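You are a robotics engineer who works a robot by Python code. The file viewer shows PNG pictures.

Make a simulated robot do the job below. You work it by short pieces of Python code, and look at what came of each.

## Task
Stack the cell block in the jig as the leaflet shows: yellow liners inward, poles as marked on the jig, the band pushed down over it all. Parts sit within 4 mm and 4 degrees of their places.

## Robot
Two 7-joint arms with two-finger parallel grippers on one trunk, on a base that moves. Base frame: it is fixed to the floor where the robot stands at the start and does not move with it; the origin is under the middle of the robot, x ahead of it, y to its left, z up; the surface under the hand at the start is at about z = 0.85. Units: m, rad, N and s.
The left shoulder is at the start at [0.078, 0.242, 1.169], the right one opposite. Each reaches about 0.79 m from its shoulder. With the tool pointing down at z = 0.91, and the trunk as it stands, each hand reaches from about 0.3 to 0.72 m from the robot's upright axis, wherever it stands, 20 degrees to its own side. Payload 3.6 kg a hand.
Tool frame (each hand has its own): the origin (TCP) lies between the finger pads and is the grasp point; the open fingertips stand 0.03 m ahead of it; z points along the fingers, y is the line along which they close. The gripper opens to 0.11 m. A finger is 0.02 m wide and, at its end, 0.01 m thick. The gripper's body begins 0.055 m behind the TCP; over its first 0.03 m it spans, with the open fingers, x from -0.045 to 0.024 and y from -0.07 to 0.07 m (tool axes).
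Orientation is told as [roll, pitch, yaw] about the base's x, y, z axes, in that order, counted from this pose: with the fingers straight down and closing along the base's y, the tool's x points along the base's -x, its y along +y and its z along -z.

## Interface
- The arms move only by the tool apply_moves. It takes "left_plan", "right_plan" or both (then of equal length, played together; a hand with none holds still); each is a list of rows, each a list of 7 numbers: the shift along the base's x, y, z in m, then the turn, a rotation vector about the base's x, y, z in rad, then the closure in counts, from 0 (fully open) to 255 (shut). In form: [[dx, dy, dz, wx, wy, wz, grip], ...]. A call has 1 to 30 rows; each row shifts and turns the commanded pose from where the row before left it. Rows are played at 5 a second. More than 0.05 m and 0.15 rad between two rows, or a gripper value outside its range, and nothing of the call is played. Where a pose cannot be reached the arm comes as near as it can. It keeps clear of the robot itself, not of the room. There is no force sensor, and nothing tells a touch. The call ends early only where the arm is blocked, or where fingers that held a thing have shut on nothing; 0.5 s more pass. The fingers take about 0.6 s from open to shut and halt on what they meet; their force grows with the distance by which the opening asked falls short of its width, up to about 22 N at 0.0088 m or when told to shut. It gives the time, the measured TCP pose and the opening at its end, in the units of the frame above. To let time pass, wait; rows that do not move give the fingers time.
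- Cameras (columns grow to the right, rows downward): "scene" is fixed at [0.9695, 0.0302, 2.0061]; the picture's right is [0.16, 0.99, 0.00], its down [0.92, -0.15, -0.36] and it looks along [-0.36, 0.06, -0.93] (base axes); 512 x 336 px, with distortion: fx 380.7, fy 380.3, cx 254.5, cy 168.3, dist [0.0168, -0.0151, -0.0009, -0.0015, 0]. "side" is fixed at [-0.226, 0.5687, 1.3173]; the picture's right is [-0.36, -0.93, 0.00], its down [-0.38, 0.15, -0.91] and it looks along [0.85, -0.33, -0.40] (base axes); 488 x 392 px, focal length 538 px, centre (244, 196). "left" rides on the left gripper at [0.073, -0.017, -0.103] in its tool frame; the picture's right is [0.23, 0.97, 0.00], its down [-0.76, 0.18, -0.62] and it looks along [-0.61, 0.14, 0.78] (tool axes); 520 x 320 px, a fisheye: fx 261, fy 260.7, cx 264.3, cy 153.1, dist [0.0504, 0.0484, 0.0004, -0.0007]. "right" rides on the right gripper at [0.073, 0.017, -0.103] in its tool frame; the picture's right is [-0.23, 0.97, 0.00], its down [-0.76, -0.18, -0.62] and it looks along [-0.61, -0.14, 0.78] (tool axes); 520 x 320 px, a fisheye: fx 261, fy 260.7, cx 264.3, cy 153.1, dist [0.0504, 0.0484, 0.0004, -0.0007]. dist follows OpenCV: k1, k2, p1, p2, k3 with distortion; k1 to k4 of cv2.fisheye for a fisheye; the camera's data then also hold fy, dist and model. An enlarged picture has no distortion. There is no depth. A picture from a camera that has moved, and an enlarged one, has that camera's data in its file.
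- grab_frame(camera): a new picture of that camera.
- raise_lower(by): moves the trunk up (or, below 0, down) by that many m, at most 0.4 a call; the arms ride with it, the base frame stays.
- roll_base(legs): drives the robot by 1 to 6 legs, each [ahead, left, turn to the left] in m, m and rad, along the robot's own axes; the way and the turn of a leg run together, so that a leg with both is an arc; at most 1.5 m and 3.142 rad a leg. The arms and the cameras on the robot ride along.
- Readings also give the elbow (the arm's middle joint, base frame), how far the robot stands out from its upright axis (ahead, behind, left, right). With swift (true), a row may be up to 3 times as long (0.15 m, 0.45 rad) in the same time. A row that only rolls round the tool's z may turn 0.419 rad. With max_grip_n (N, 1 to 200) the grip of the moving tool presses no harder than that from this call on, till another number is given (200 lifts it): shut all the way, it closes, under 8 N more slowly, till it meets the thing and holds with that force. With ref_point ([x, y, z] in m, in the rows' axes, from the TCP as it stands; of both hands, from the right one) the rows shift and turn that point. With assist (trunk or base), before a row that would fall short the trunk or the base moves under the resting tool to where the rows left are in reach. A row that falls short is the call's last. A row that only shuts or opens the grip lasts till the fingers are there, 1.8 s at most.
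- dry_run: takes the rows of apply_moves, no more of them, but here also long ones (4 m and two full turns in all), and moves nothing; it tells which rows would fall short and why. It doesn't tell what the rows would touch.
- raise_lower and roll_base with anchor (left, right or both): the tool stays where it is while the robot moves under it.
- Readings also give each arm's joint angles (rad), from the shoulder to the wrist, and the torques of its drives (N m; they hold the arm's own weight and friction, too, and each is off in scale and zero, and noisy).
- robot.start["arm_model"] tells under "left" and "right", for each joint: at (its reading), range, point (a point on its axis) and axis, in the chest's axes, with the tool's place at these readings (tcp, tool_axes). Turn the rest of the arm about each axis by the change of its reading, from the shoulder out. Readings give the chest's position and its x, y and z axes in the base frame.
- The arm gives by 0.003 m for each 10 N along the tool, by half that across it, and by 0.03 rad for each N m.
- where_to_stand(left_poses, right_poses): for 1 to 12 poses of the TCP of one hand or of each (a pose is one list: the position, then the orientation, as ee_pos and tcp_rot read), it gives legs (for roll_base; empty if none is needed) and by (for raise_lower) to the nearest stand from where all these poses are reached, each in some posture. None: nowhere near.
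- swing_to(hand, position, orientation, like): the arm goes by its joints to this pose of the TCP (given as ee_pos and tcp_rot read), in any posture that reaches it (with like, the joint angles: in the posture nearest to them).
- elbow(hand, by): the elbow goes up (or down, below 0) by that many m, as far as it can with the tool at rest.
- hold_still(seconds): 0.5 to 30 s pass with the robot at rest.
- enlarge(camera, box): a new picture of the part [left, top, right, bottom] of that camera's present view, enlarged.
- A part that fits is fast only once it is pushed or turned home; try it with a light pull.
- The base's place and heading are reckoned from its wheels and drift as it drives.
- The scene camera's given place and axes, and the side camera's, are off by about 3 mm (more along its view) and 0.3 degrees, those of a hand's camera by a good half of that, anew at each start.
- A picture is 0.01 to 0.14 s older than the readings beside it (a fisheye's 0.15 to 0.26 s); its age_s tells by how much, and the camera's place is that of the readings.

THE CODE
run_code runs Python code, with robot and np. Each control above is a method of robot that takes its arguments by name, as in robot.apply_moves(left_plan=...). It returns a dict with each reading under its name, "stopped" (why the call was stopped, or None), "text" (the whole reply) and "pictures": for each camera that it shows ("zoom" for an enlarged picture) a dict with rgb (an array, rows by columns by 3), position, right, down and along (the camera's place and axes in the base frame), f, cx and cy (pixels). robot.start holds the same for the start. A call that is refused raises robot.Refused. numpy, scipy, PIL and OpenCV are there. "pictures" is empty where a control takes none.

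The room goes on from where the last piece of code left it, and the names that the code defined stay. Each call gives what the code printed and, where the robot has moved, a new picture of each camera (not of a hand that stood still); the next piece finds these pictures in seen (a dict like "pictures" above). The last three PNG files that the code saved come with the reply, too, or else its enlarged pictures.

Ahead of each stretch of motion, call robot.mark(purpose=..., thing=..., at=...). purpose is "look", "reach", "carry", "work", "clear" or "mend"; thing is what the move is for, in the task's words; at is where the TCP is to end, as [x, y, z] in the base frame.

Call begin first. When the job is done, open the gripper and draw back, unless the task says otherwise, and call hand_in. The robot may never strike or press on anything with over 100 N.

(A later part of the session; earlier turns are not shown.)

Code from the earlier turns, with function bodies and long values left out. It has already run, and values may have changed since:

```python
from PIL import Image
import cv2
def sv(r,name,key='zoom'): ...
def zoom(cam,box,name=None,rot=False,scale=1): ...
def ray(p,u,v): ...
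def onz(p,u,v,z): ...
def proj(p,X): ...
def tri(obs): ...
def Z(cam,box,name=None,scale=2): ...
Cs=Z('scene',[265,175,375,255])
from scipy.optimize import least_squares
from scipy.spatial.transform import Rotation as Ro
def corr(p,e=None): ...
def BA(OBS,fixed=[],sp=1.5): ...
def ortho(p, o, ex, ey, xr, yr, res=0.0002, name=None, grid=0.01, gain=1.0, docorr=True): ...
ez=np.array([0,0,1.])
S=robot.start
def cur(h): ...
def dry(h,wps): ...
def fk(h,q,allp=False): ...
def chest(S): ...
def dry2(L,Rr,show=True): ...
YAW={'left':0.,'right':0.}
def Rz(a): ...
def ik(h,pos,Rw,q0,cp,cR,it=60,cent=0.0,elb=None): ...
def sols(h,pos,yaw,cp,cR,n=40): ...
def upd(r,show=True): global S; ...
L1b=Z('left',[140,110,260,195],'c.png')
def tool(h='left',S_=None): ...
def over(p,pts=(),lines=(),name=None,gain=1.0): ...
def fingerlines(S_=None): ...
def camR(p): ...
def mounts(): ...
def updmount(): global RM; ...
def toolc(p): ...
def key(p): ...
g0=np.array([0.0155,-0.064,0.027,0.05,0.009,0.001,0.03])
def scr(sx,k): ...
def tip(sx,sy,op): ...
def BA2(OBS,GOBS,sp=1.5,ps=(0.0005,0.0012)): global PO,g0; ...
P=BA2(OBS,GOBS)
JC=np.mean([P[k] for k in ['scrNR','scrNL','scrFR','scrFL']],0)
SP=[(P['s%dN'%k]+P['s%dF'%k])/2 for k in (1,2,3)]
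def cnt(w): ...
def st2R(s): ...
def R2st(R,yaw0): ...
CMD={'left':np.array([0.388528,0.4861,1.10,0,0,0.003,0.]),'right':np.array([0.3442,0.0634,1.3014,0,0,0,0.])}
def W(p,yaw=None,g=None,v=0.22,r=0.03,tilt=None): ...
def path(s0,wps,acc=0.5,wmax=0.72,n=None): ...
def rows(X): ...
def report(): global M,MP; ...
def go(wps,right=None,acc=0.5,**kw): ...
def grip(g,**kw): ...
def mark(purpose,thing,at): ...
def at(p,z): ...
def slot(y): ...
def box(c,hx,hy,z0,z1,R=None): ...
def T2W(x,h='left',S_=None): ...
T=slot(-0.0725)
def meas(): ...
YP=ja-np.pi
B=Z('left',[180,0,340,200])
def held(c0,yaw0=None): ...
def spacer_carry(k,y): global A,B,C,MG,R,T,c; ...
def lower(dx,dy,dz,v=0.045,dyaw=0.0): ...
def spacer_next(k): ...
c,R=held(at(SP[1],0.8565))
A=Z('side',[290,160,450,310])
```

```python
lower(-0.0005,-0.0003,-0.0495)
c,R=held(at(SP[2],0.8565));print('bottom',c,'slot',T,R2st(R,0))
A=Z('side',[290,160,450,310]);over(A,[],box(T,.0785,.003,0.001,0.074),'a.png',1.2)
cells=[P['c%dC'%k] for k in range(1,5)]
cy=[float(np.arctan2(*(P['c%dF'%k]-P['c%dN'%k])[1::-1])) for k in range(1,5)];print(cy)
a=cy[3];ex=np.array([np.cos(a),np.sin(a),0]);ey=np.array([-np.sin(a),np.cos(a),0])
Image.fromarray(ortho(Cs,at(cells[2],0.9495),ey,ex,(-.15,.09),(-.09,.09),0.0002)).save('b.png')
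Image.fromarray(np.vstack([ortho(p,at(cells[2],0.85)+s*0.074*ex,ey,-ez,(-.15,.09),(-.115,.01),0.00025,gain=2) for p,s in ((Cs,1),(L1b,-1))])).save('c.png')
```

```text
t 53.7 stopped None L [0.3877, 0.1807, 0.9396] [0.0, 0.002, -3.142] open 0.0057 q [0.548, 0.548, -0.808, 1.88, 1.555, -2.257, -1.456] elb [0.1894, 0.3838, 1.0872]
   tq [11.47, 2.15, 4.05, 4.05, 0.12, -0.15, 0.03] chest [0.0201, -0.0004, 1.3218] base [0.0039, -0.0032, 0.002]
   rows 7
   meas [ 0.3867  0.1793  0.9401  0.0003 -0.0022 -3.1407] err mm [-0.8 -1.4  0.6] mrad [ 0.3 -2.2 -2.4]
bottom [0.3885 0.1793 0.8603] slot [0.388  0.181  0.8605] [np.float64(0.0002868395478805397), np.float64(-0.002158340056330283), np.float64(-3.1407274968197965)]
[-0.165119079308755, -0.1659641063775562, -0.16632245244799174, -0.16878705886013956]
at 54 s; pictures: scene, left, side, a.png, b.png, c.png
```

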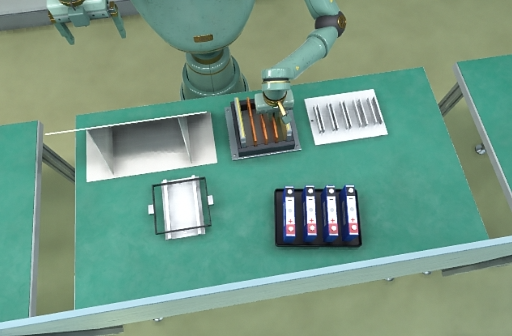

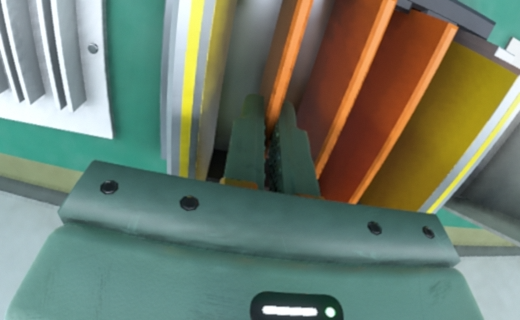

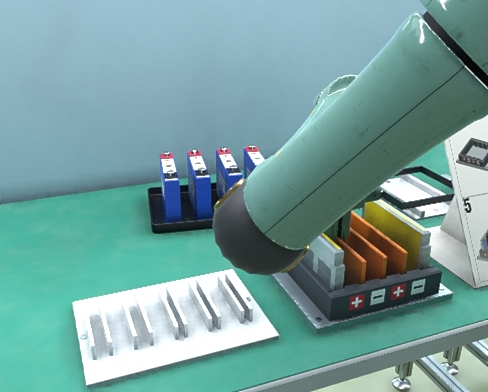

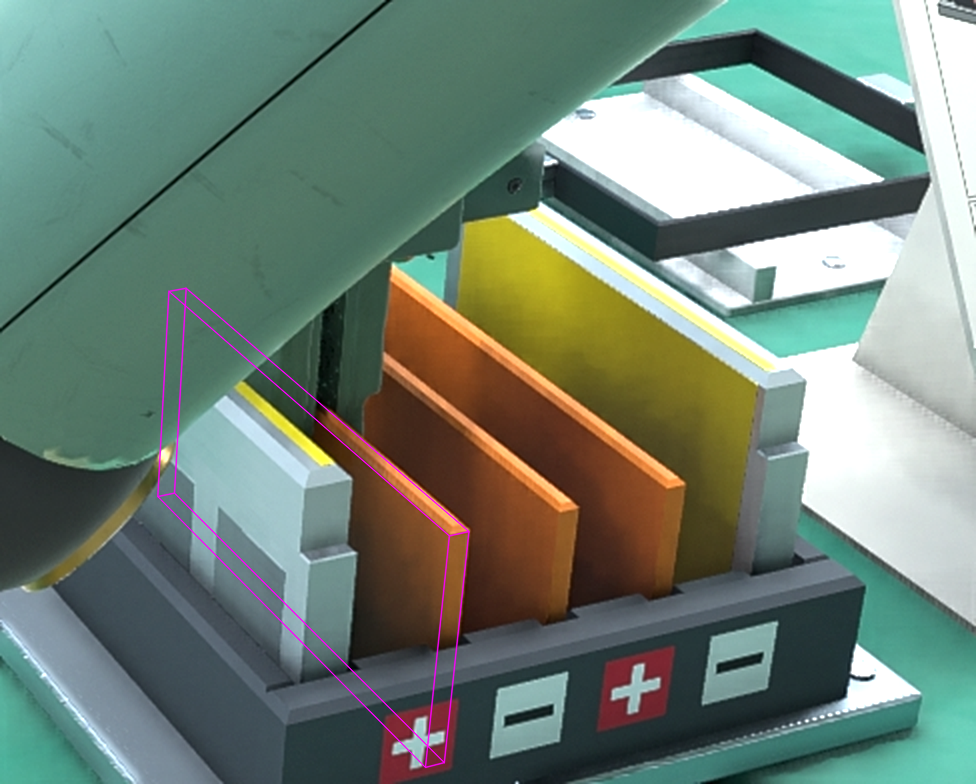

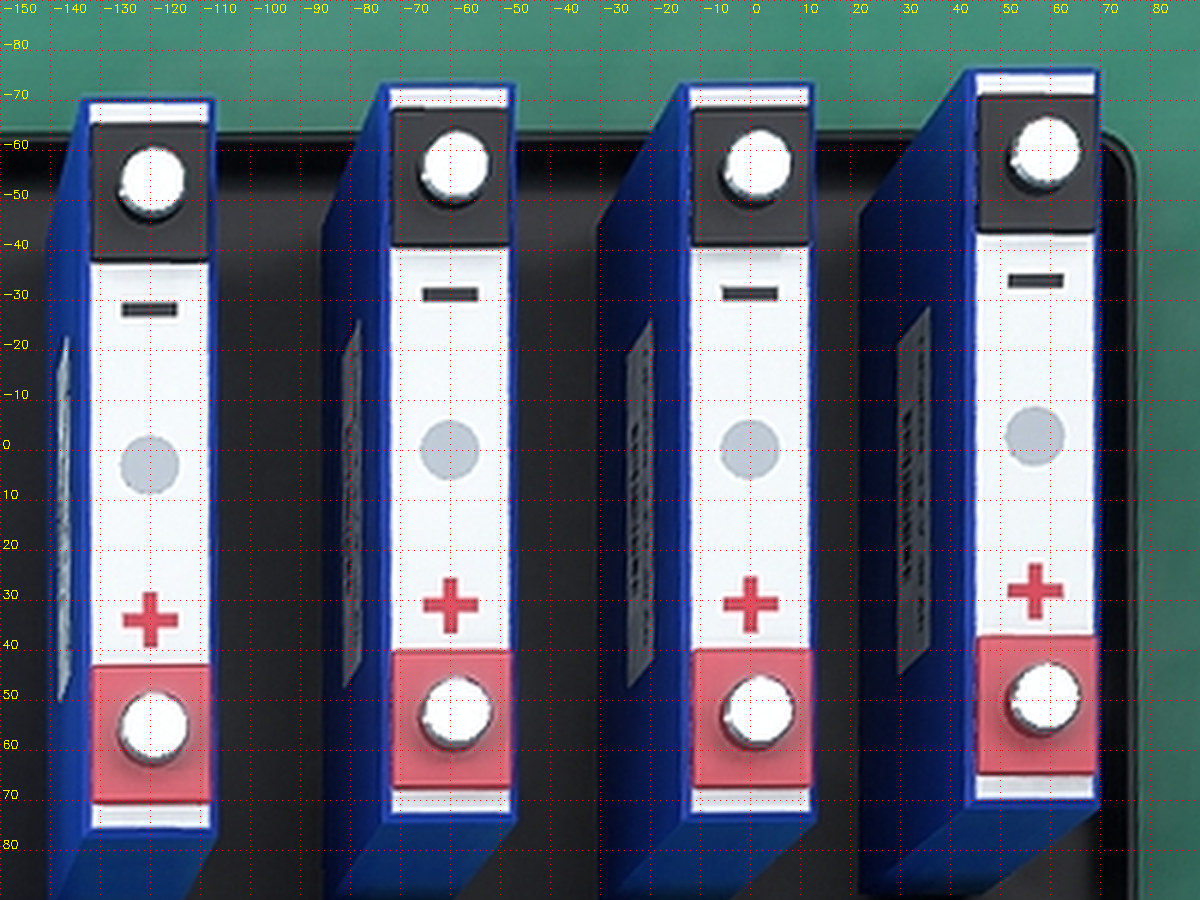

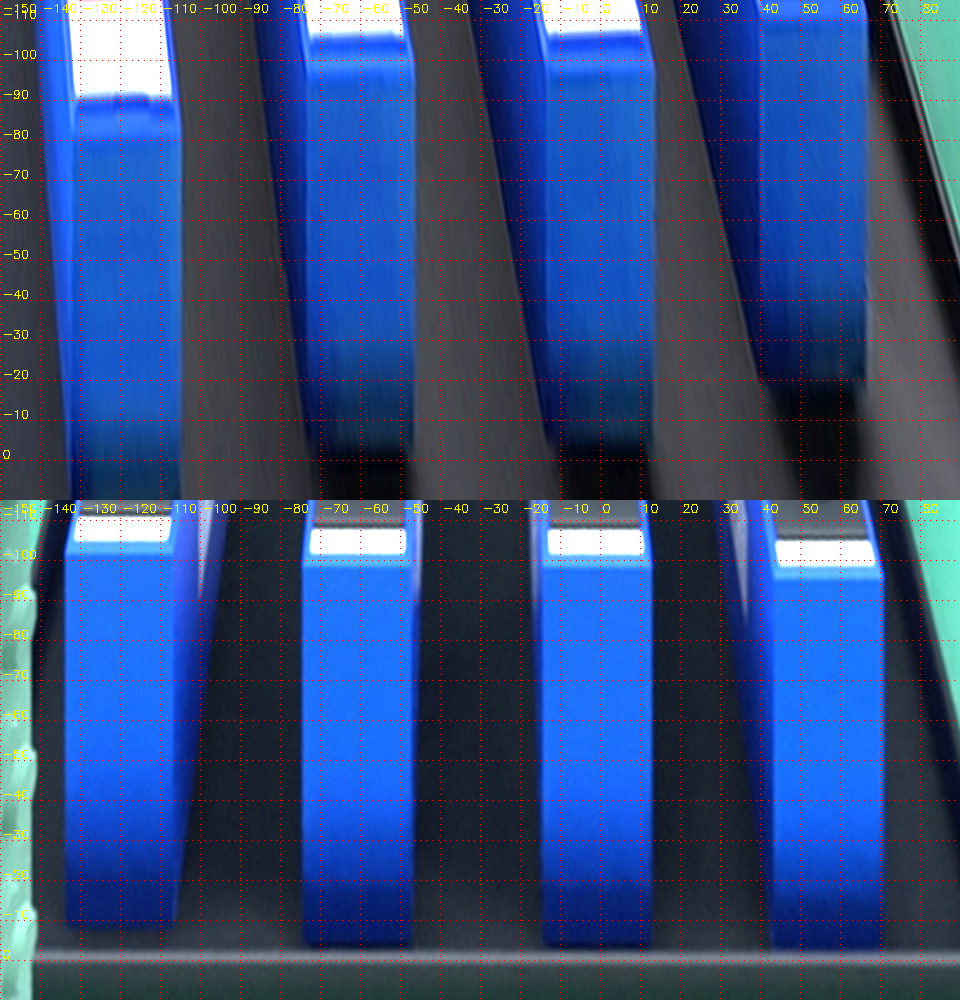

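```python
print(S['right_elbow'],S['right_ee_pos'],S['stands out'])
def drystand(b,wps,pre=[]):
    b0=np.array(S['robot x, y, heading']);out=list(pre)
    for w in wps:
        l=Rz(-b[2])@(np.array(w[:3])-[b[0],b[1],0]);p=Rz(b0[2])@l+[b0[0],b0[1],0]
        out.append(list(p)+[w[3]-b[2]+b0[2]])
    YAW['left']=CMD['left'][5]
    return dry2(out,None,show=False)['text']
SY=[0.0514,0.0172,-0.0172,-0.0514]
def cyc(k,j,y0,y1): 
    c=cells[k];t=slot(SY[j])
    return [list(at(c,1.02))+[y0],list(at(c,.968))+[y0],list(at(c,1.09))+[y0],list(at(t,1.09))+[y1],list(at(t,.985))+[y1],list(at(t,1.03))+[y1]]
pre=[list(at(CMD['left'],1.05))+[YP]]
for b in ([.08,.14,-.3],[.08,.18,-.3],[.07,.17,-.4],[.06,.2,-.5],[.05,.23,-.6],[.08,.22,-.4]):
    print(b,drystand(b,cyc(3,0,-np.pi-.166,0)+cyc(2,2,-.166,-np.pi),pre),'|',drystand(b,cyc(1,1,-np.pi-.166,-np.pi)+cyc(0,3,-np.pi-.166,-np.pi),pre))
```

```text
[0.1749, -0.4953, 1.4437] [0.2983, -0.2417, 1.2992] [0.489, 0.272, 0.461, 0.563]
[0.08, 0.14, -0.3] every row is in reach | every row is in reach
[0.08, 0.18, -0.3] every row is in reach | every row is in reach
[0.07, 0.17, -0.4] every row is in reach | every row is in reach
[0.06, 0.2, -0.5] every row is in reach | every row is in reach
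[0.05, 0.23, -0.6] every row is in reach | every row is in reach
[0.08, 0.22, -0.4] every row is in reach | every row is in reach
at 54 s; pictures: scene, side
```

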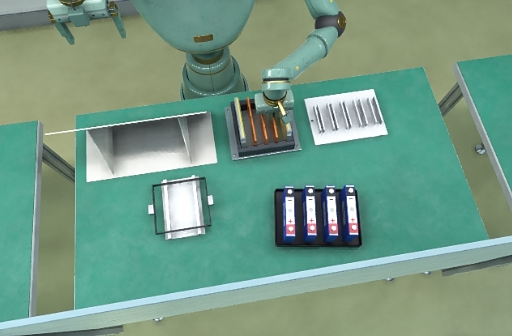

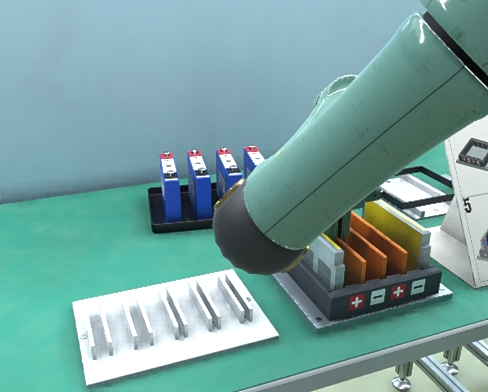

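```python
C0=CMD['left'].copy()
mark('clear','third orange spacer',at(C0,1.06))
grip(cnt(0.02))
go([W(at(C0,0.992),YP,v=0.12,r=0.004),W(at(C0,1.06),g=cnt(0.046))])
A=Z('scene',[220,80,306,165],'a.png');B0=Z('left',[100,0,400,190]);over(B0,P.values(),[],'b.png')
Bpre=np.array(S['robot x, y, heading']);Mpre=M.copy()
mark('reach','first cell',at(cells[3],0.968))
r=upd(robot.roll_base(legs=[[0.0305,0.184,-0.402]]));print(r['text'])
```

```text
t 54.2 stopped None L [0.3882, 0.1803, 0.9398] [0.0, 0.002, -3.142] open 0.0194 q [0.546, 0.55, -0.808, 1.881, 1.555, -2.257, -1.456] elb [0.1886, 0.3886, 1.0871]
   tq [10.98, 2.73, 4.49, 4.08, -0.07, -0.05, 0.0] chest [0.0201, -0.0005, 1.3218] base [0.0039, -0.0032, 0.002]
   meas [ 0.3865  0.1807  0.9399  0.0003 -0.0013 -3.1405] err mm [-1.   0.1  0.4] mrad [ 0.3 -1.3 -2.2]
t 56.0 stopped None L [0.3864, 0.1804, 1.061] [-0.006, -0.002, -3.139] open 0.0464 q [0.925, 0.684, -0.962, 2.059, 2.094, -2.456, -1.052] elb [0.2466, 0.4197, 1.1695]
   tq [12.99, 2.71, 5.24, 2.01, 0.01, -0.05, -0.07] chest [0.0201, -0.0004, 1.3216] base [0.0039, -0.0032, 0.002]
   rows 6
   meas [ 0.386   0.1806  1.0602  0.0047  0.0011 -3.1391] err mm [-1.4 -0.1  0.2] mrad [ 4.7  1.1 -0.8]
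t 57.9 stopped None L [0.4938, 0.1917, 1.0587] [-0.003, -0.003, 2.749] open 0.0464 q [0.925, 0.684, -0.962, 2.058, 2.094, -2.454, -1.054] elb [0.4578, 0.4685, 1.1689]
   tq [12.4, 2.49, 5.45, 2.5, -0.08, -0.03, -0.05] chest [0.0853, 0.1648, 1.3214] base [0.0678, 0.1736, -0.397]
time: 57.9
left_ee_pos: [0.4938, 0.1917, 1.0587]
left_tcp_rot: [-0.003, -0.003, 2.749]
left_opening: 0.0464
left_joint angles: [0.925, 0.684, -0.962, 2.058, 2.094, -2.454, -1.054]
left_joint torques: [12.4, 2.49, 5.45, 2.5, -0.08, -0.03, -0.05]
left_elbow: [0.4578, 0.4685, 1.1689]
right_ee_pos: [0.2479, -0.1627, 1.2991]
right_tcp_rot: [-0.002, 0.003, -0.394]
right_opening: 0.11
right_joint angles: [2.395, 1.045, -1.789, 2.26, -1.693, 2.079, -2.641]
right_joint torques: [11.65, -4.9, 3.29, -4.83, -0.02, 0.02, 0.0]
right_elbow: [0.0394, -0.3541, 1.4424]
trunk travel left (down, up): [-0.435, 0.328]
robot x, y, heading: [0.0678, 0.1736, -0.397]
stands out: [0.488, 0.302, 0.495, 0.562]
chest position: [0.0853, 0.1648, 1.3214]
chest axes: [[0.9217, -0.3841, -0.0543], [0.3846, 0.9231, -0.0006], [0.0504, -0.0204, 0.9985]]
at 58 s; pictures: scene, right, left, side, a.png, b.png
```

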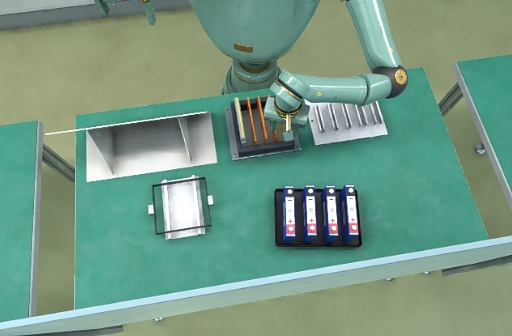

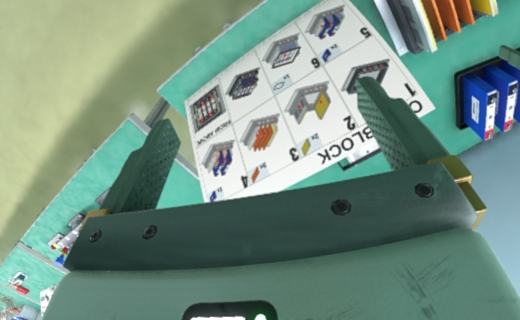

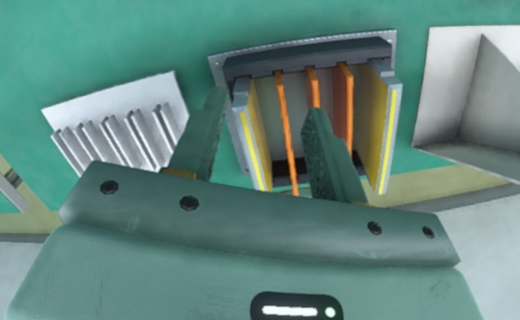

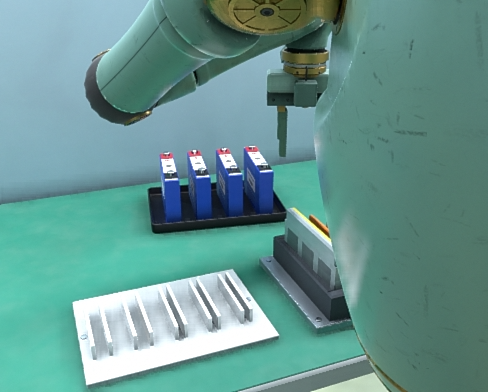

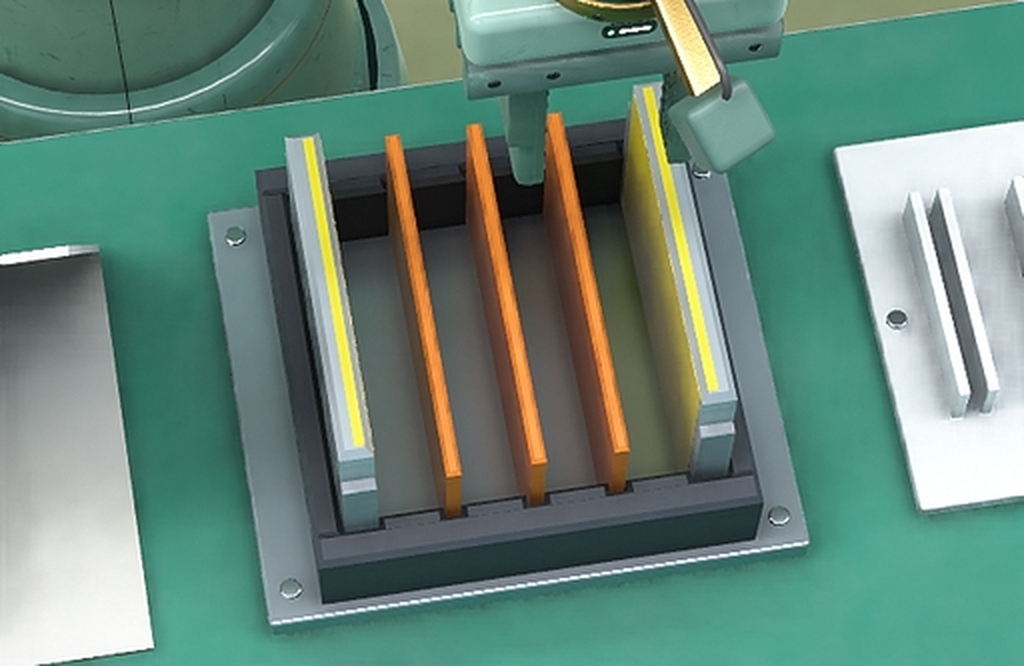

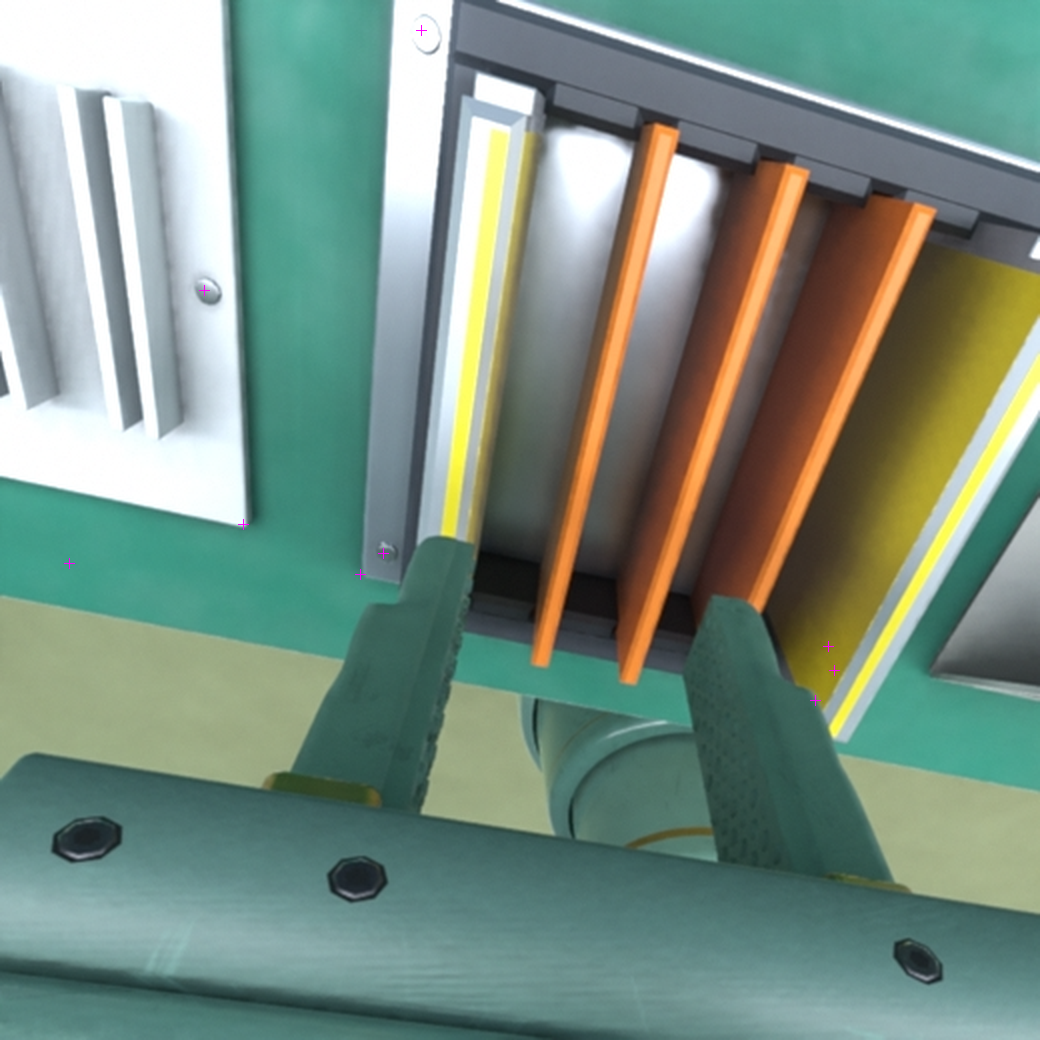

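```python
LM=['scrNR','scrNL','scrFR','scrFL','jNR','jFR','jFL','bNR','bNL','bFR','bFL','rNR','rNL','rFR','rFL','rscr','leaf']
D1=Z('left',[195,10,445,200]);D2=Z('left',[30,40,240,190]);D3=Z('side',[255,55,345,165])
over(D1,[P[n] for n in LM],[],'a.png',1.2);over(D2,[P[n] for n in LM],[],'b.png')
def gpts(t,R): return [t+R@scr(sx,k)(g0) for sx in (1,-1) for k in (-2,-1,1,2)]
t,R=toolc(D1);over(D3,gpts(t,R)[4:],[],'c.png',1.3)
for n in LM: print(n,proj(corr(D1),P[n])[0].round(1),proj(corr(D2),P[n])[0].round(1))
print(proj(corr(D3),gpts(t,R)[4:]))
```

```text
scrNR [690.5 732.2] [1578.1  705.9]
scrNL [213.2 791.9] [1074.9  768.9]
scrFR [757.5 310.2] [1648.7  260.9]
scrFL [110.2 420.5] [966.2 377.2]
jNR [688.7 808.2] [1576.2  786. ]
jFR [771.9 317.2] [1663.9  268.3]
jFL [125.6 427.5] [982.5 384.6]
bNR [708.2 750. ] [1596.7  724.6]
bNL [198.4 812.8] [1059.2  790.8]
bFR [797.5 255.9] [1690.9  203.6]
bFL [ 70.4 383.5] [924.2 338.2]
rNR [ 87.1 804. ] [941.9 781.6]
rNL [-394.4  866.2] [434.2 847.2]
rFR [-60.7 431.1] [786.  388.4]
rFL [-687.5  539.7] [125.  502.9]
rscr [  2.5 652.1] [852.6 621.4]
leaf [956.9 220.1] [1859.   165.9]
[[286.3876 321.697 ]
 [386.6893 322.6342]
 [630.4438 324.9116]
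 [731.0879 325.8519]]
at 58 s; pictures: a.png, b.png, c.png
```

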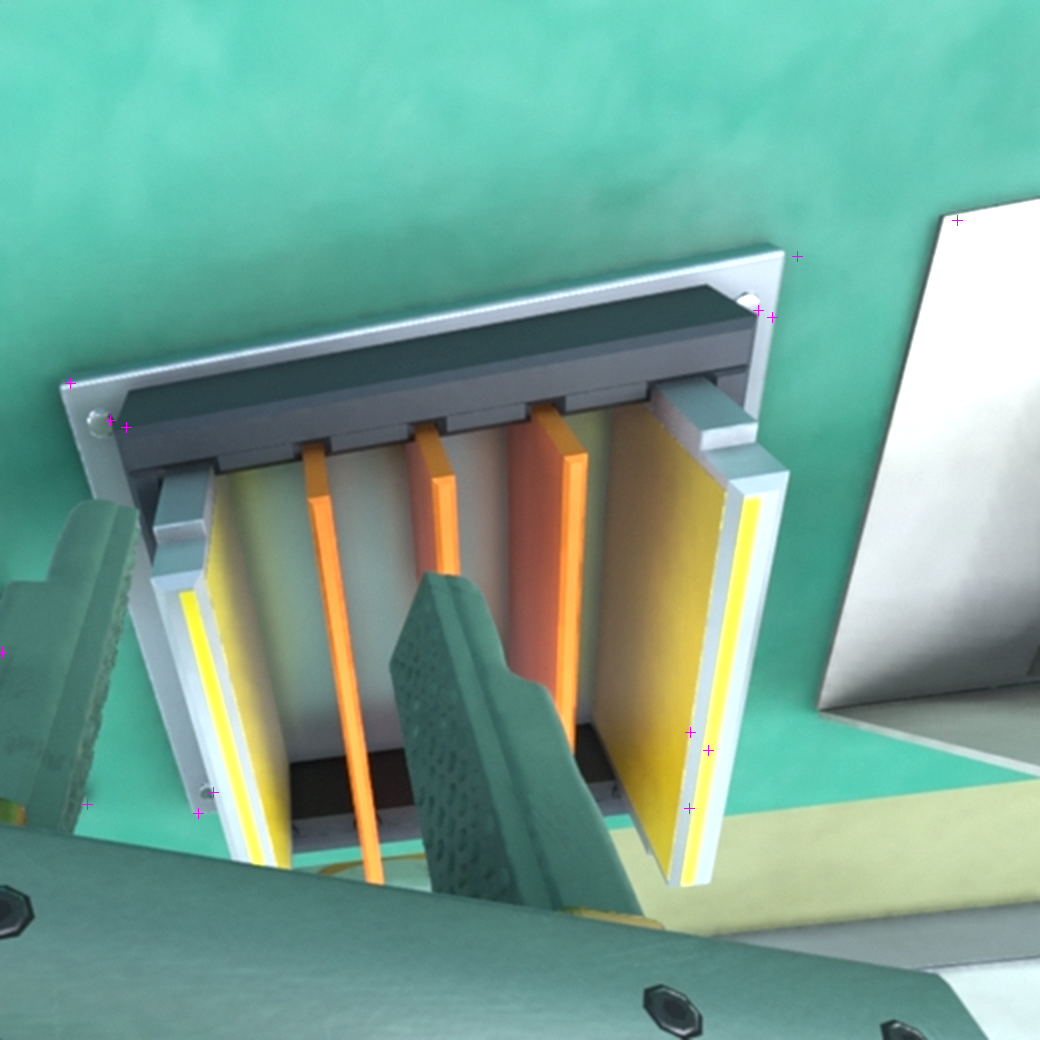

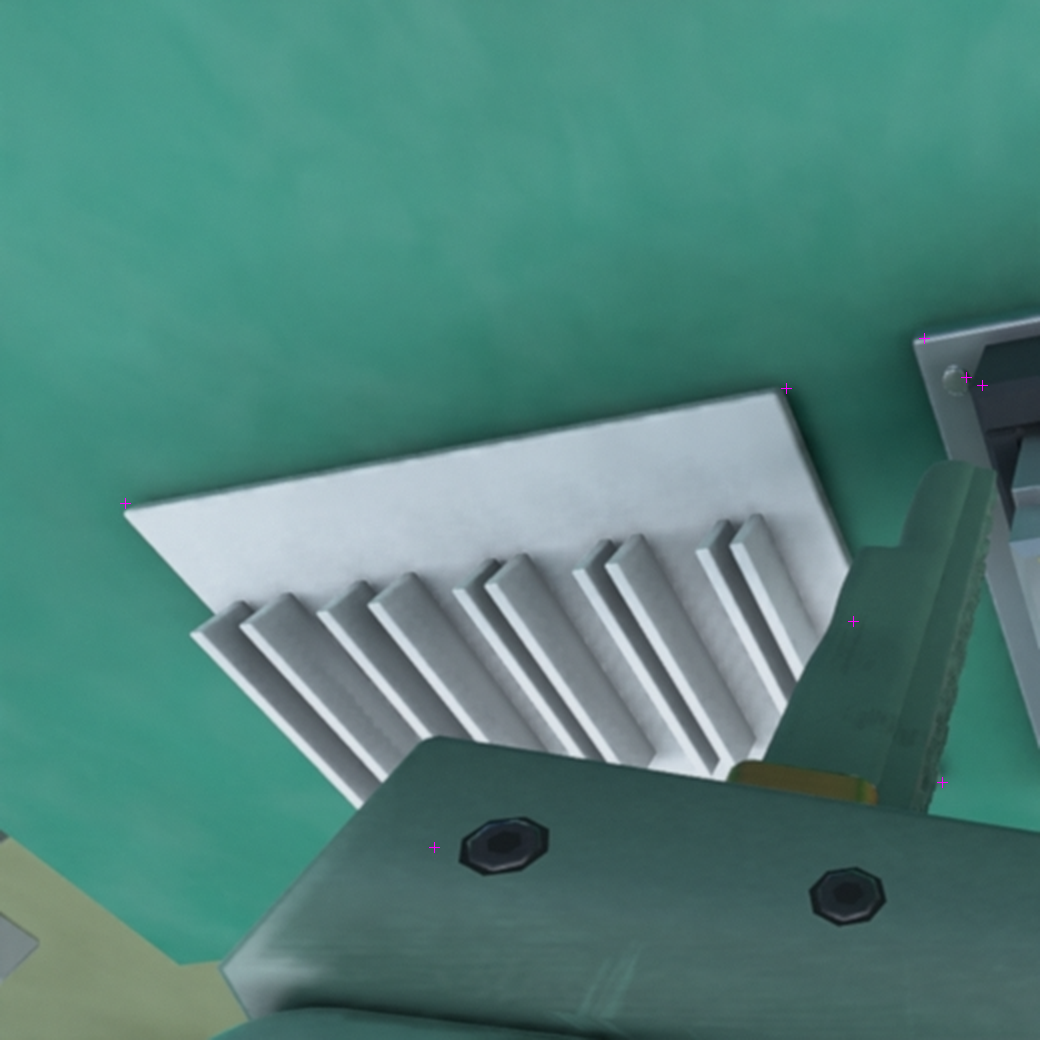

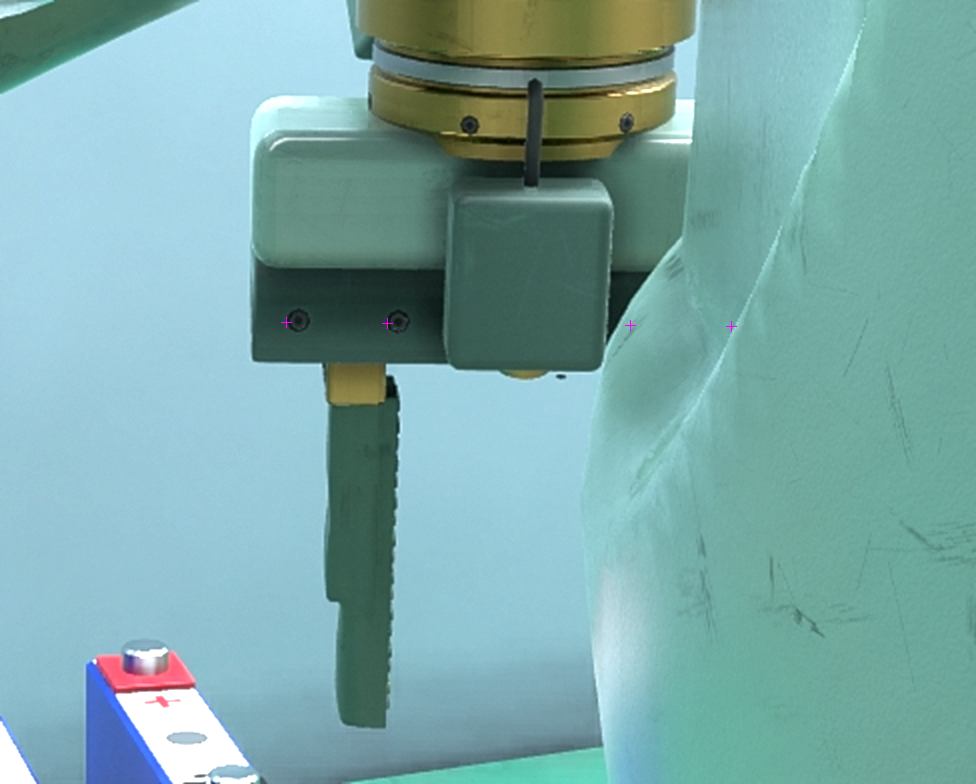

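```python
D4=Z('right',[440,50,520,150]);over(D4,[P['c%d%s'%(k,s)] for k in (1,2,3) for s in 'NCF'],[],'a.png')
for n in ['c%d%s'%(k,s) for k in (1,2,3) for s in 'NCF']: print(n,proj(corr(D4),P[n])[0].round(1))
def xf(p,d):
    q=dict(p);R=Rz(d[2]);q['position']=R@np.array(p['position'])+[d[0],d[1],0]
    for k in ('right','down','along'): q[k]=R@np.array(p[k])
    return q
def jit(p,e):
    q=dict(p);R=Ro.from_rotvec(e[3:]).as_matrix();q['position']=np.array(p['position'])+e[:3]
    for k in ('right','down','along'): q[k]=R@np.array(p[k])
    return q
def fitdrift(obs,gobs=()):
    poses=sorted({key(o[0]) for o in obs}|{key(o[1]) for o in gobs})
    def f(x):
        J=lambda p:jit(xf(p,x[:3]),x[3+6*poses.index(key(p)):9+6*poses.index(key(p))])
        r=[x[3:]/np.tile([.0005]*3+[.0012]*3,len(poses))]
        for p,u,v,X in obs: r.append((proj(corr(J(p)),X)[0]-[u,v])/1.5)
        for p,hp,u,v,l in gobs:
            t,R=toolc(J(hp));r.append((proj(corr(p),t+R@l)[0]-[u,v])/1.5)
        return np.concatenate(r)
    s=least_squares(f,np.zeros(3+6*len(poses)),loss='soft_l1',f_scale=2,x_scale=1e-3)
    print('res',s.fun.round(1));d=s.x[:3];print('drift',d,'at jig',Rz(d[2])@JC+[d[0],d[1],0]-JC,'at cells',Rz(d[2])@cells[2]+[d[0],d[1],0]-cells[2])
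    return d
DO=[(D1,100,422,P['scrFL']),(D1,60,387,P['bFL']),(D1,783,252,P['bFR']),(D1,943,216,P['leaf']),(D1,757,315,P['jFR']),(D1,113,430,P['jFL']),(D1,207,792,P['scrNL']),(D1,192,813,P['bNL']),(D2,779,391,P['rFR']),(D2,123,514,P['rFL'])]
DG=[(D3,D1,298,320,scr(-1,-2)(g0)),(D3,D1,398,321,scr(-1,-1)(g0))]
d=fitdrift(DO,DG)
```

```text
c1N [597.9 577.4]
c1C [539.2 724.1]
c1F [537.  882.5]
c2N [882.5 471.8]
c2C [800.2 631.5]
c2F [785.1 798.9]
c3N [1187.5  367. ]
c3C [1079.   539.8]
c3F [1049.4  717.5]
res [ 0.   0.   0.5 -2.   0.7 -0.   0.1  0.9  0.  -0.1  0.9  0.5  0.6 -0.4  0.6 -0.3  0.8  0.3  1.1  0.5  1.4  0.4 -1.7  1.3 -1.  -1.   0.8 -0.7  0.9
 -0.8]
drift [-0.0014  0.0009 -0.0081] at jig [-0.0002 -0.0022  0.    ] at cells [ 0.001 -0.005  0.   ]
at 58 s; pictures: a.png
```

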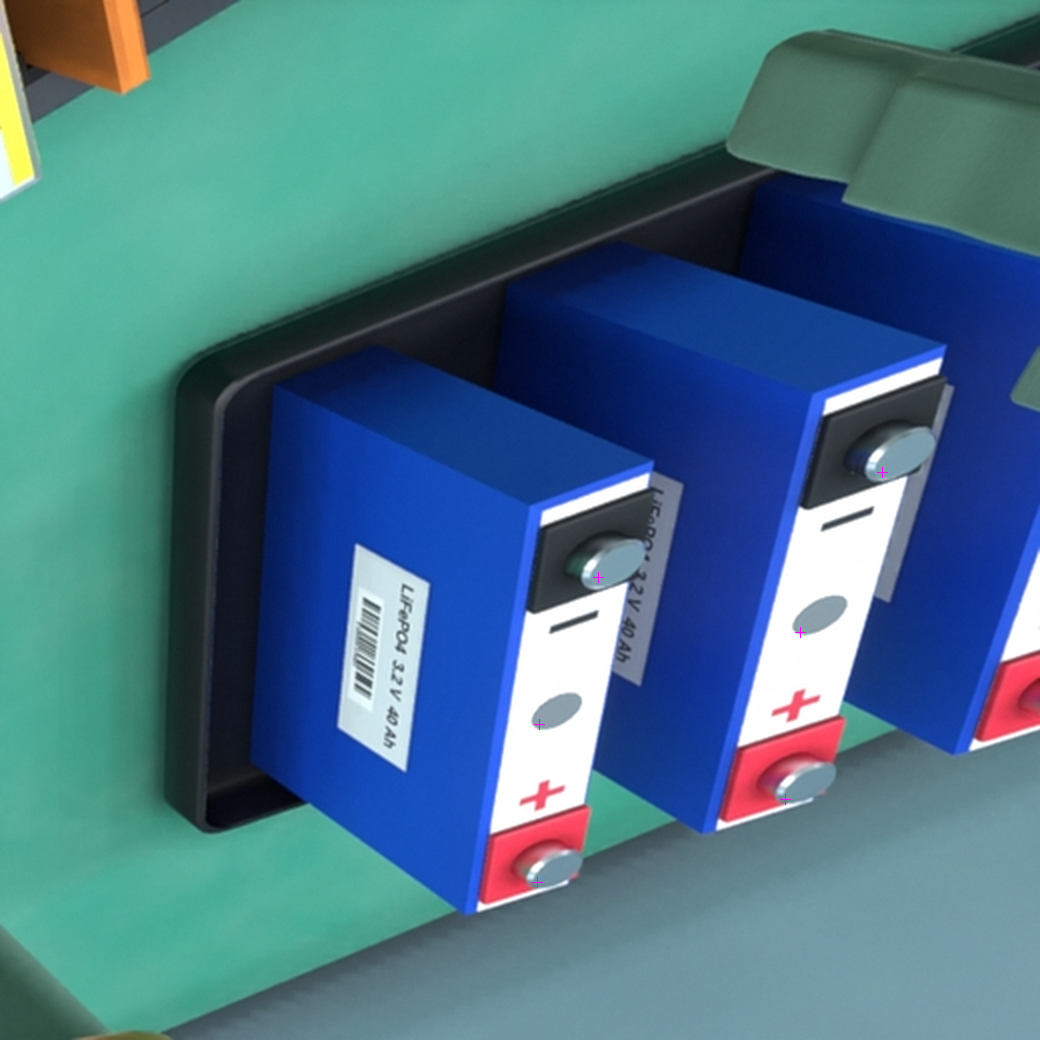

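```python
DO2=DO+[(D4,612,563,P['c1N']),(D4,557,711,P['c1C']),(D4,553,868,P['c1F']),(D4,899,454,P['c2N']),(D4,820,615,P['c2C']),(D4,804,781,P['c2F'])]
DR=fitdrift(DO2,DG)
Zraw=Z
def Z(cam,box,name=None,scale=2):
    p=Zraw(cam,box,name,scale)
    if cam in('left','right'): raw=p;p=xf(p,DR);p['raw']=raw
    return p
def o2w(s):
    s=np.array(s,float);R=Rz(DR[2]);s[:3]=R@s[:3]+[DR[0],DR[1],0];s[3:5]=R[:2,:2]@s[3:5];s[5]+=DR[2];return s
def w2o(p): return Rz(-DR[2])@(np.array(p)-[DR[0],DR[1],0])
meas_raw=meas
def meas():
    a,p=meas_raw();return o2w(a),p
rows_raw=rows
def rows(X):
    R=Rz(-DR[2]);return [[float(a) for a in list(R@r[:3])+list(R@r[3:6])+[r[6]]] for r in rows_raw(X)]
def mark(purpose,thing,at): robot.mark(purpose=purpose,thing=thing,at=[float(a) for a in w2o(at)])
def ride(C,B0,B1):
    C=C.copy();a=B1[2]-B0[2];C[:3]=Rz(a)@(C[:3]-[B0[0],B0[1],0])+[B1[0],B1[1],0];C[5]+=a;return C
Cr=o2w(ride(CMD['left'],Bpre,np.array(S['robot x, y, heading'])));CMD['left']=Cr;print(Cr);report()
```

```text
res [ 0.4  0.2  0.6  0.5 -1.3 -0.5 -0.4 -0.2  0.5 -2.   0.9  0.3  0.1  1.  -0.  -0.   0.9  0.5  0.6 -0.4  0.6 -0.3  0.8  0.4  1.1  0.5  1.5  0.4 -1.7
  1.4 -0.9 -0.8  1.  -0.2 -1.  -0.7  0.9  0.4  0.6  0.1 -1.4 -0.1 -0.   1.1  0.7 -0.7  0.8 -0.8]
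drift [-0.0012  0.0013 -0.0087] at jig [ 0.     -0.0021  0.    ] at cells [ 0.0013 -0.005   0.    ]
[  0.4931   0.191    1.06     0.       0.      -3.546  148.3636]
   meas [ 0.4938  0.1895  1.0593  0.0042  0.001  -3.5435] err mm [ 0.7 -1.5 -0.7] mrad [4.2 1.  2.5]
at 58 s; pictures: none, as the robot has not moved
```

```python
CY=[-0.166,-0.166,-0.166,-0.167]
def cellcheck(k):
    global A,B
    A=Z('side',[130,80,300,230]);B=Z('left',[170,0,370,200])
    L=box(at(cells[k],0.853),.0738,.0135,0,0.0958,Rz(CY[k]))
    over(A,[],L[1:2]+fingerlines(),'a.png',1.2);over(B,[P['c%d%s'%(k+1,s)] for s in 'NCF'],L[1:2]+fingerlines(),'b.png')
    print('cell in hand frame',st2R(M).as_matrix().T@(cells[k]-M[:3]))
k=3
mark('reach','first cell',at(cells[k],0.970))
go([W(at(cells[k],1.04),CY[k]-np.pi,r=0.04),W(at(cells[k],0.995),v=0.12,r=0.004),W(at(cells[k],0.9705),v=0.06)])
cellcheck(k)
```

```text
t 60.9 stopped None L [0.7298, 0.3517, 0.9707] [-0.005, 0.0, 2.986] open 0.0464 q [0.892, 0.593, -0.506, 0.972, 1.429, -2.019, -2.213] elb [0.4599, 0.4474, 1.1627]
   tq [16.25, 6.42, 3.78, 4.26, -0.06, -0.01, 0.01] chest [0.0847, 0.1643, 1.321] base [0.0676, 0.1733, -0.397]
   rows 12
   meas [ 0.7309  0.3464  0.9703  0.0033 -0.0002 -3.3062] err mm [-0.1 -2.8 -0.2] mrad [ 3.3 -0.2  2.4]
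cell in hand frame [ 0.0003 -0.0027 -0.0205]
at 61 s; pictures: scene, left, side, a.png, b.png
```

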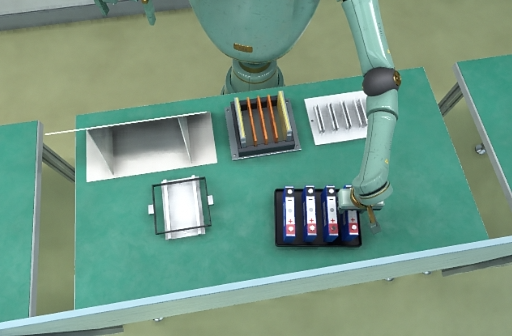

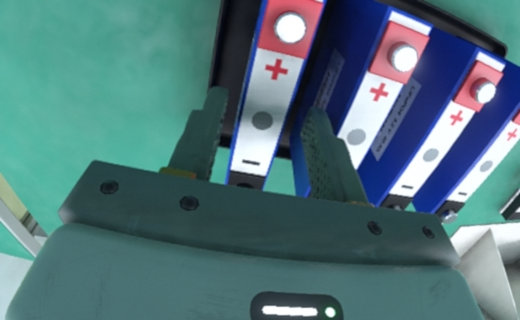

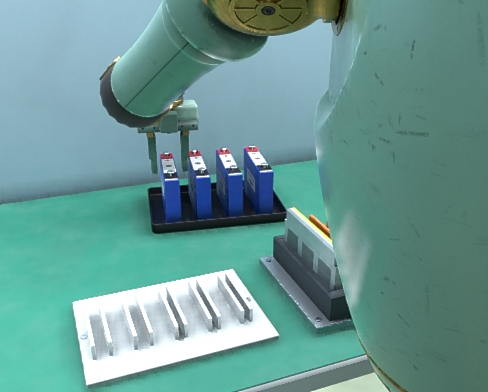

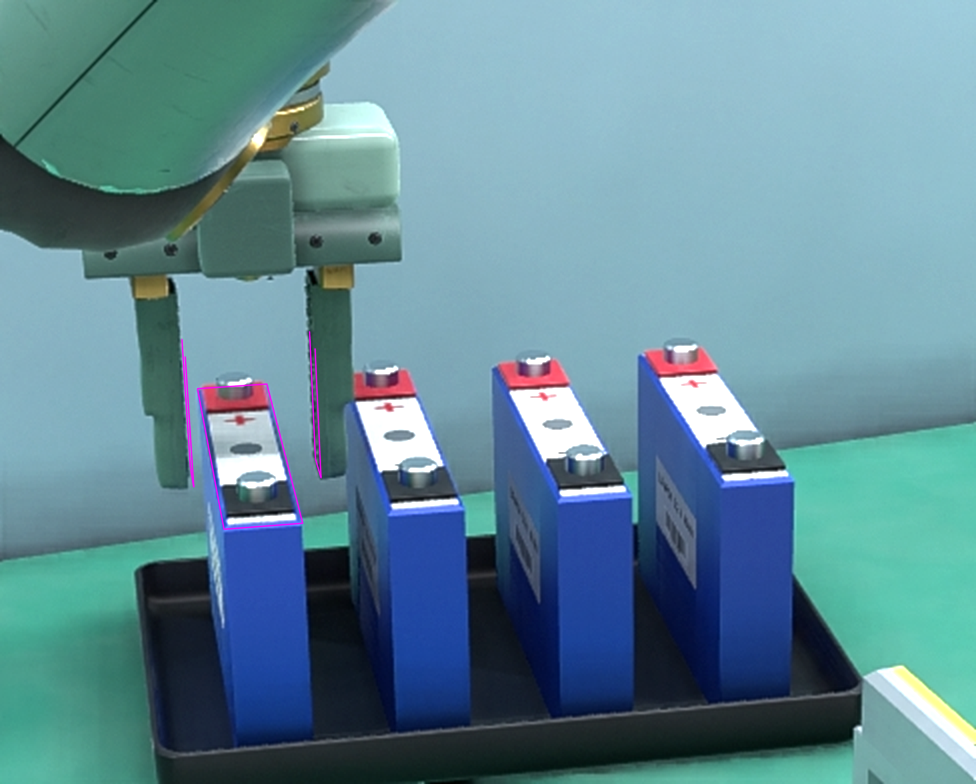

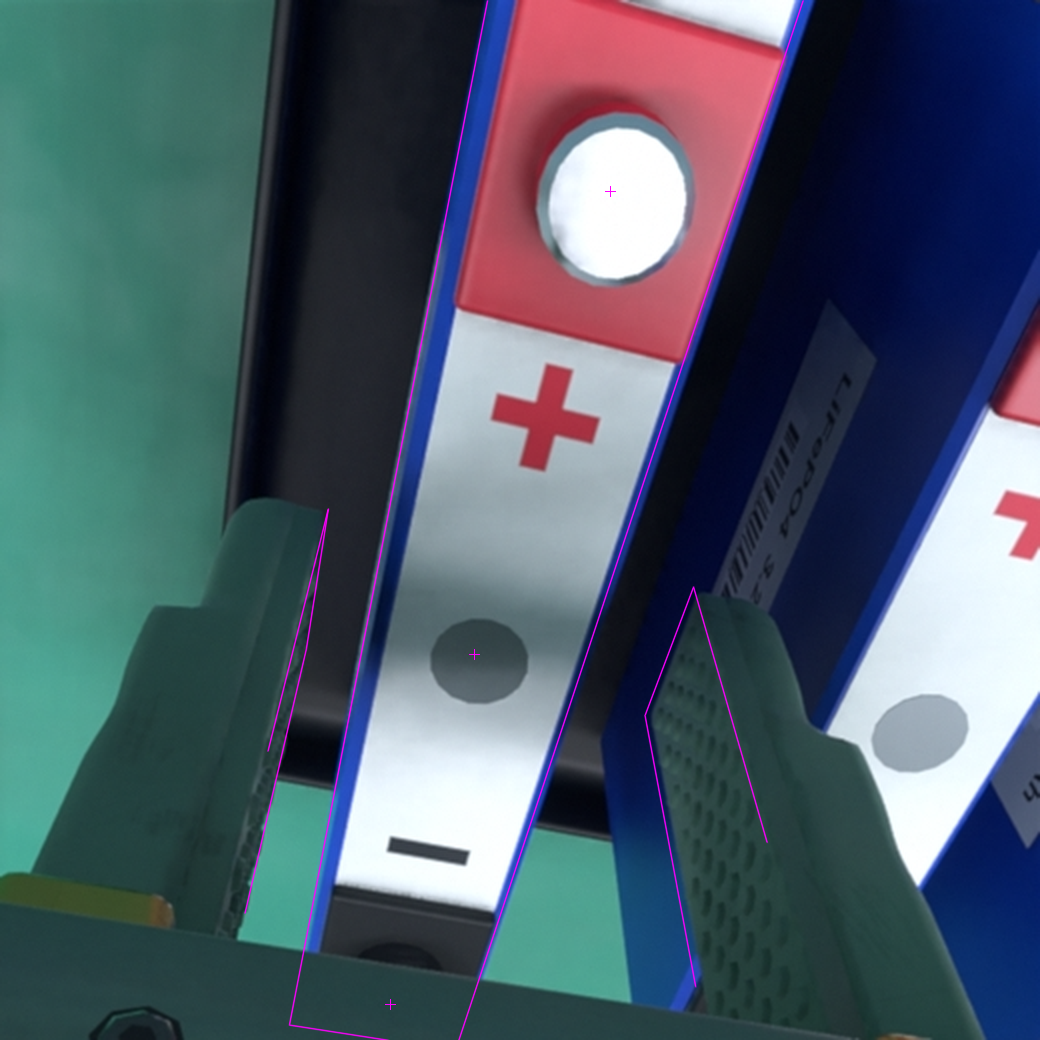

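```python
def close_with(d):
    C0=CMD['left'];X=np.array([C0,C0,C0]);X[1:,:3]+=d;X[1,6]=cnt(0.036);X[2,6]=255
    r=upd(robot.apply_moves(left_plan=rows(X),max_grip_n=200));CMD['left']=X[-1];report()
def inhand(p,u,v,ztool):
    t,R=toolc(p);o,d=ray(corr(p),u,v);o=R.T@(o-t);d=R.T@d;return o+d*(ztool-o[2])/d[2]
print(inhand(B,479,661,0.0205),inhand(B,617,201,0.0115))
close_with(np.array([0.0002,0.0022,-0.0003]));MG=M.copy();TQ0=S['left_joint torques']
H0=Z('left',[170,0,370,200],'c.png')
assert 0.023<S['left_opening']<0.029
```

```text
[-0.0008 -0.0021  0.0205] [ 0.0537 -0.0019  0.0115]
t 61.6 stopped None L [0.7298, 0.353, 0.9708] [-0.003, 0.0, 2.986] open 0.0267 q [0.888, 0.597, -0.504, 0.974, 1.431, -2.018, -2.217] elb [0.4545, 0.4493, 1.1623]
   tq [17.55, 5.92, 3.89, 4.32, -0.29, 0.04, -0.04] chest [0.0847, 0.1643, 1.321] base [0.0675, 0.1733, -0.397]
   meas [ 0.7302  0.3477  0.9703  0.0032 -0.0005 -3.3059] err mm [-1.  -3.7  0.1] mrad [ 3.2 -0.5  2.7]
at 62 s; pictures: scene, left, side, c.png
```

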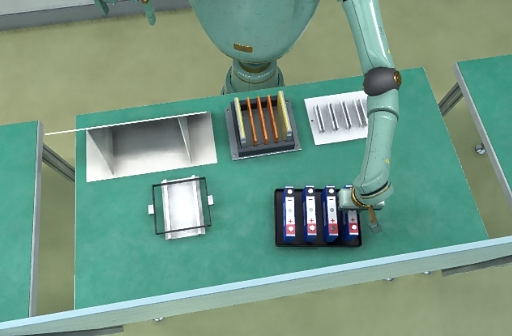

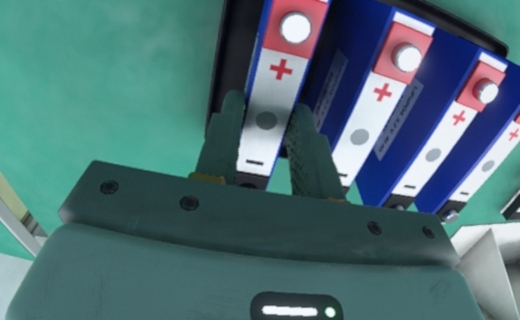

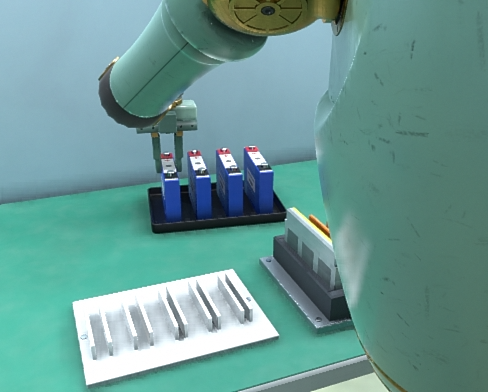

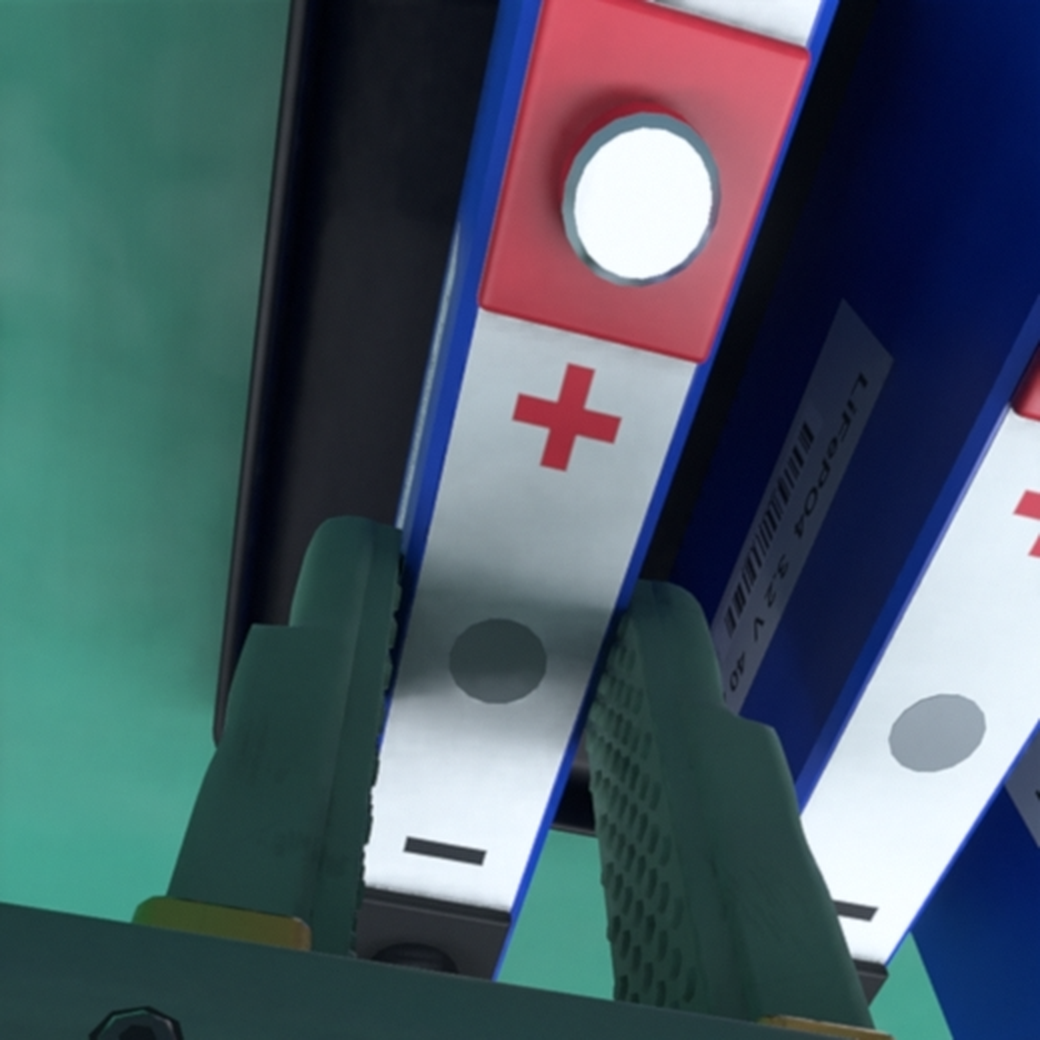

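```python
CMD['left'][1]-=0.002
T=slot(SY[0])
mark('carry','first cell',at(T,0.99))
C0=CMD['left'].copy()
go([W(at(C0,0.995),v=0.06)])
H1=Z('left',[170,0,370,200],'c.png')
def blob(p,u,v,rad,dark):
    g=p['rgb'].astype(float).min(2) if not dark else p['rgb'].astype(float).mean(2)
    g=cv2.GaussianBlur(g,(0,0),1.5);pts=[]
    for it in range(2):
        pts=[]
        for a in np.linspace(0,2*np.pi,48,endpoint=False):
            rs=np.arange(rad*0.6,rad*1.35,0.25);xs=u+rs*np.cos(a);ys=v+rs*np.sin(a)
            from scipy.ndimage import map_coordinates
            pr=map_coordinates(g,[ys,xs],order=1);dg=np.gradient(pr)*(1 if dark else -1);i=dg.argmax();pts.append((xs[i],ys[i]))
        (u,v),ax,_=cv2.fitEllipse(np.array(pts,np.float32))
    return round(u,1),round(v,1),np.round(ax,1)
for H in (H0,H1): print(blob(H,498,661,46,True),blob(H,643,203,72,False))
```

```text
t 62.7 stopped None L [0.73, 0.3536, 0.9944] [-0.003, -0.001, 2.985] open 0.0267 q [0.906, 0.618, -0.496, 1.031, 1.499, -2.115, -2.142] elb [0.4578, 0.453, 1.1668]
   tq [19.89, 7.1, 5.23, 6.04, -0.02, -0.12, 0.03] chest [0.0865, 0.1659, 1.3215] base [0.0676, 0.1733, -0.397]
   rows 3
   meas [ 0.7312  0.3485  0.9941  0.0026  0.001  -3.3067] err mm [-0.1 -0.9 -0.9] mrad [2.6 1.  1.9]
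(497.5, 660.9, array([84.9, 97.4])) (642.6, 202.9, array([135. , 152.3]))
(497.4, 660.8, array([85.1, 97.5])) (642.6, 202.8, array([135. , 152.2]))
at 63 s; pictures: scene, left, side, c.png
```

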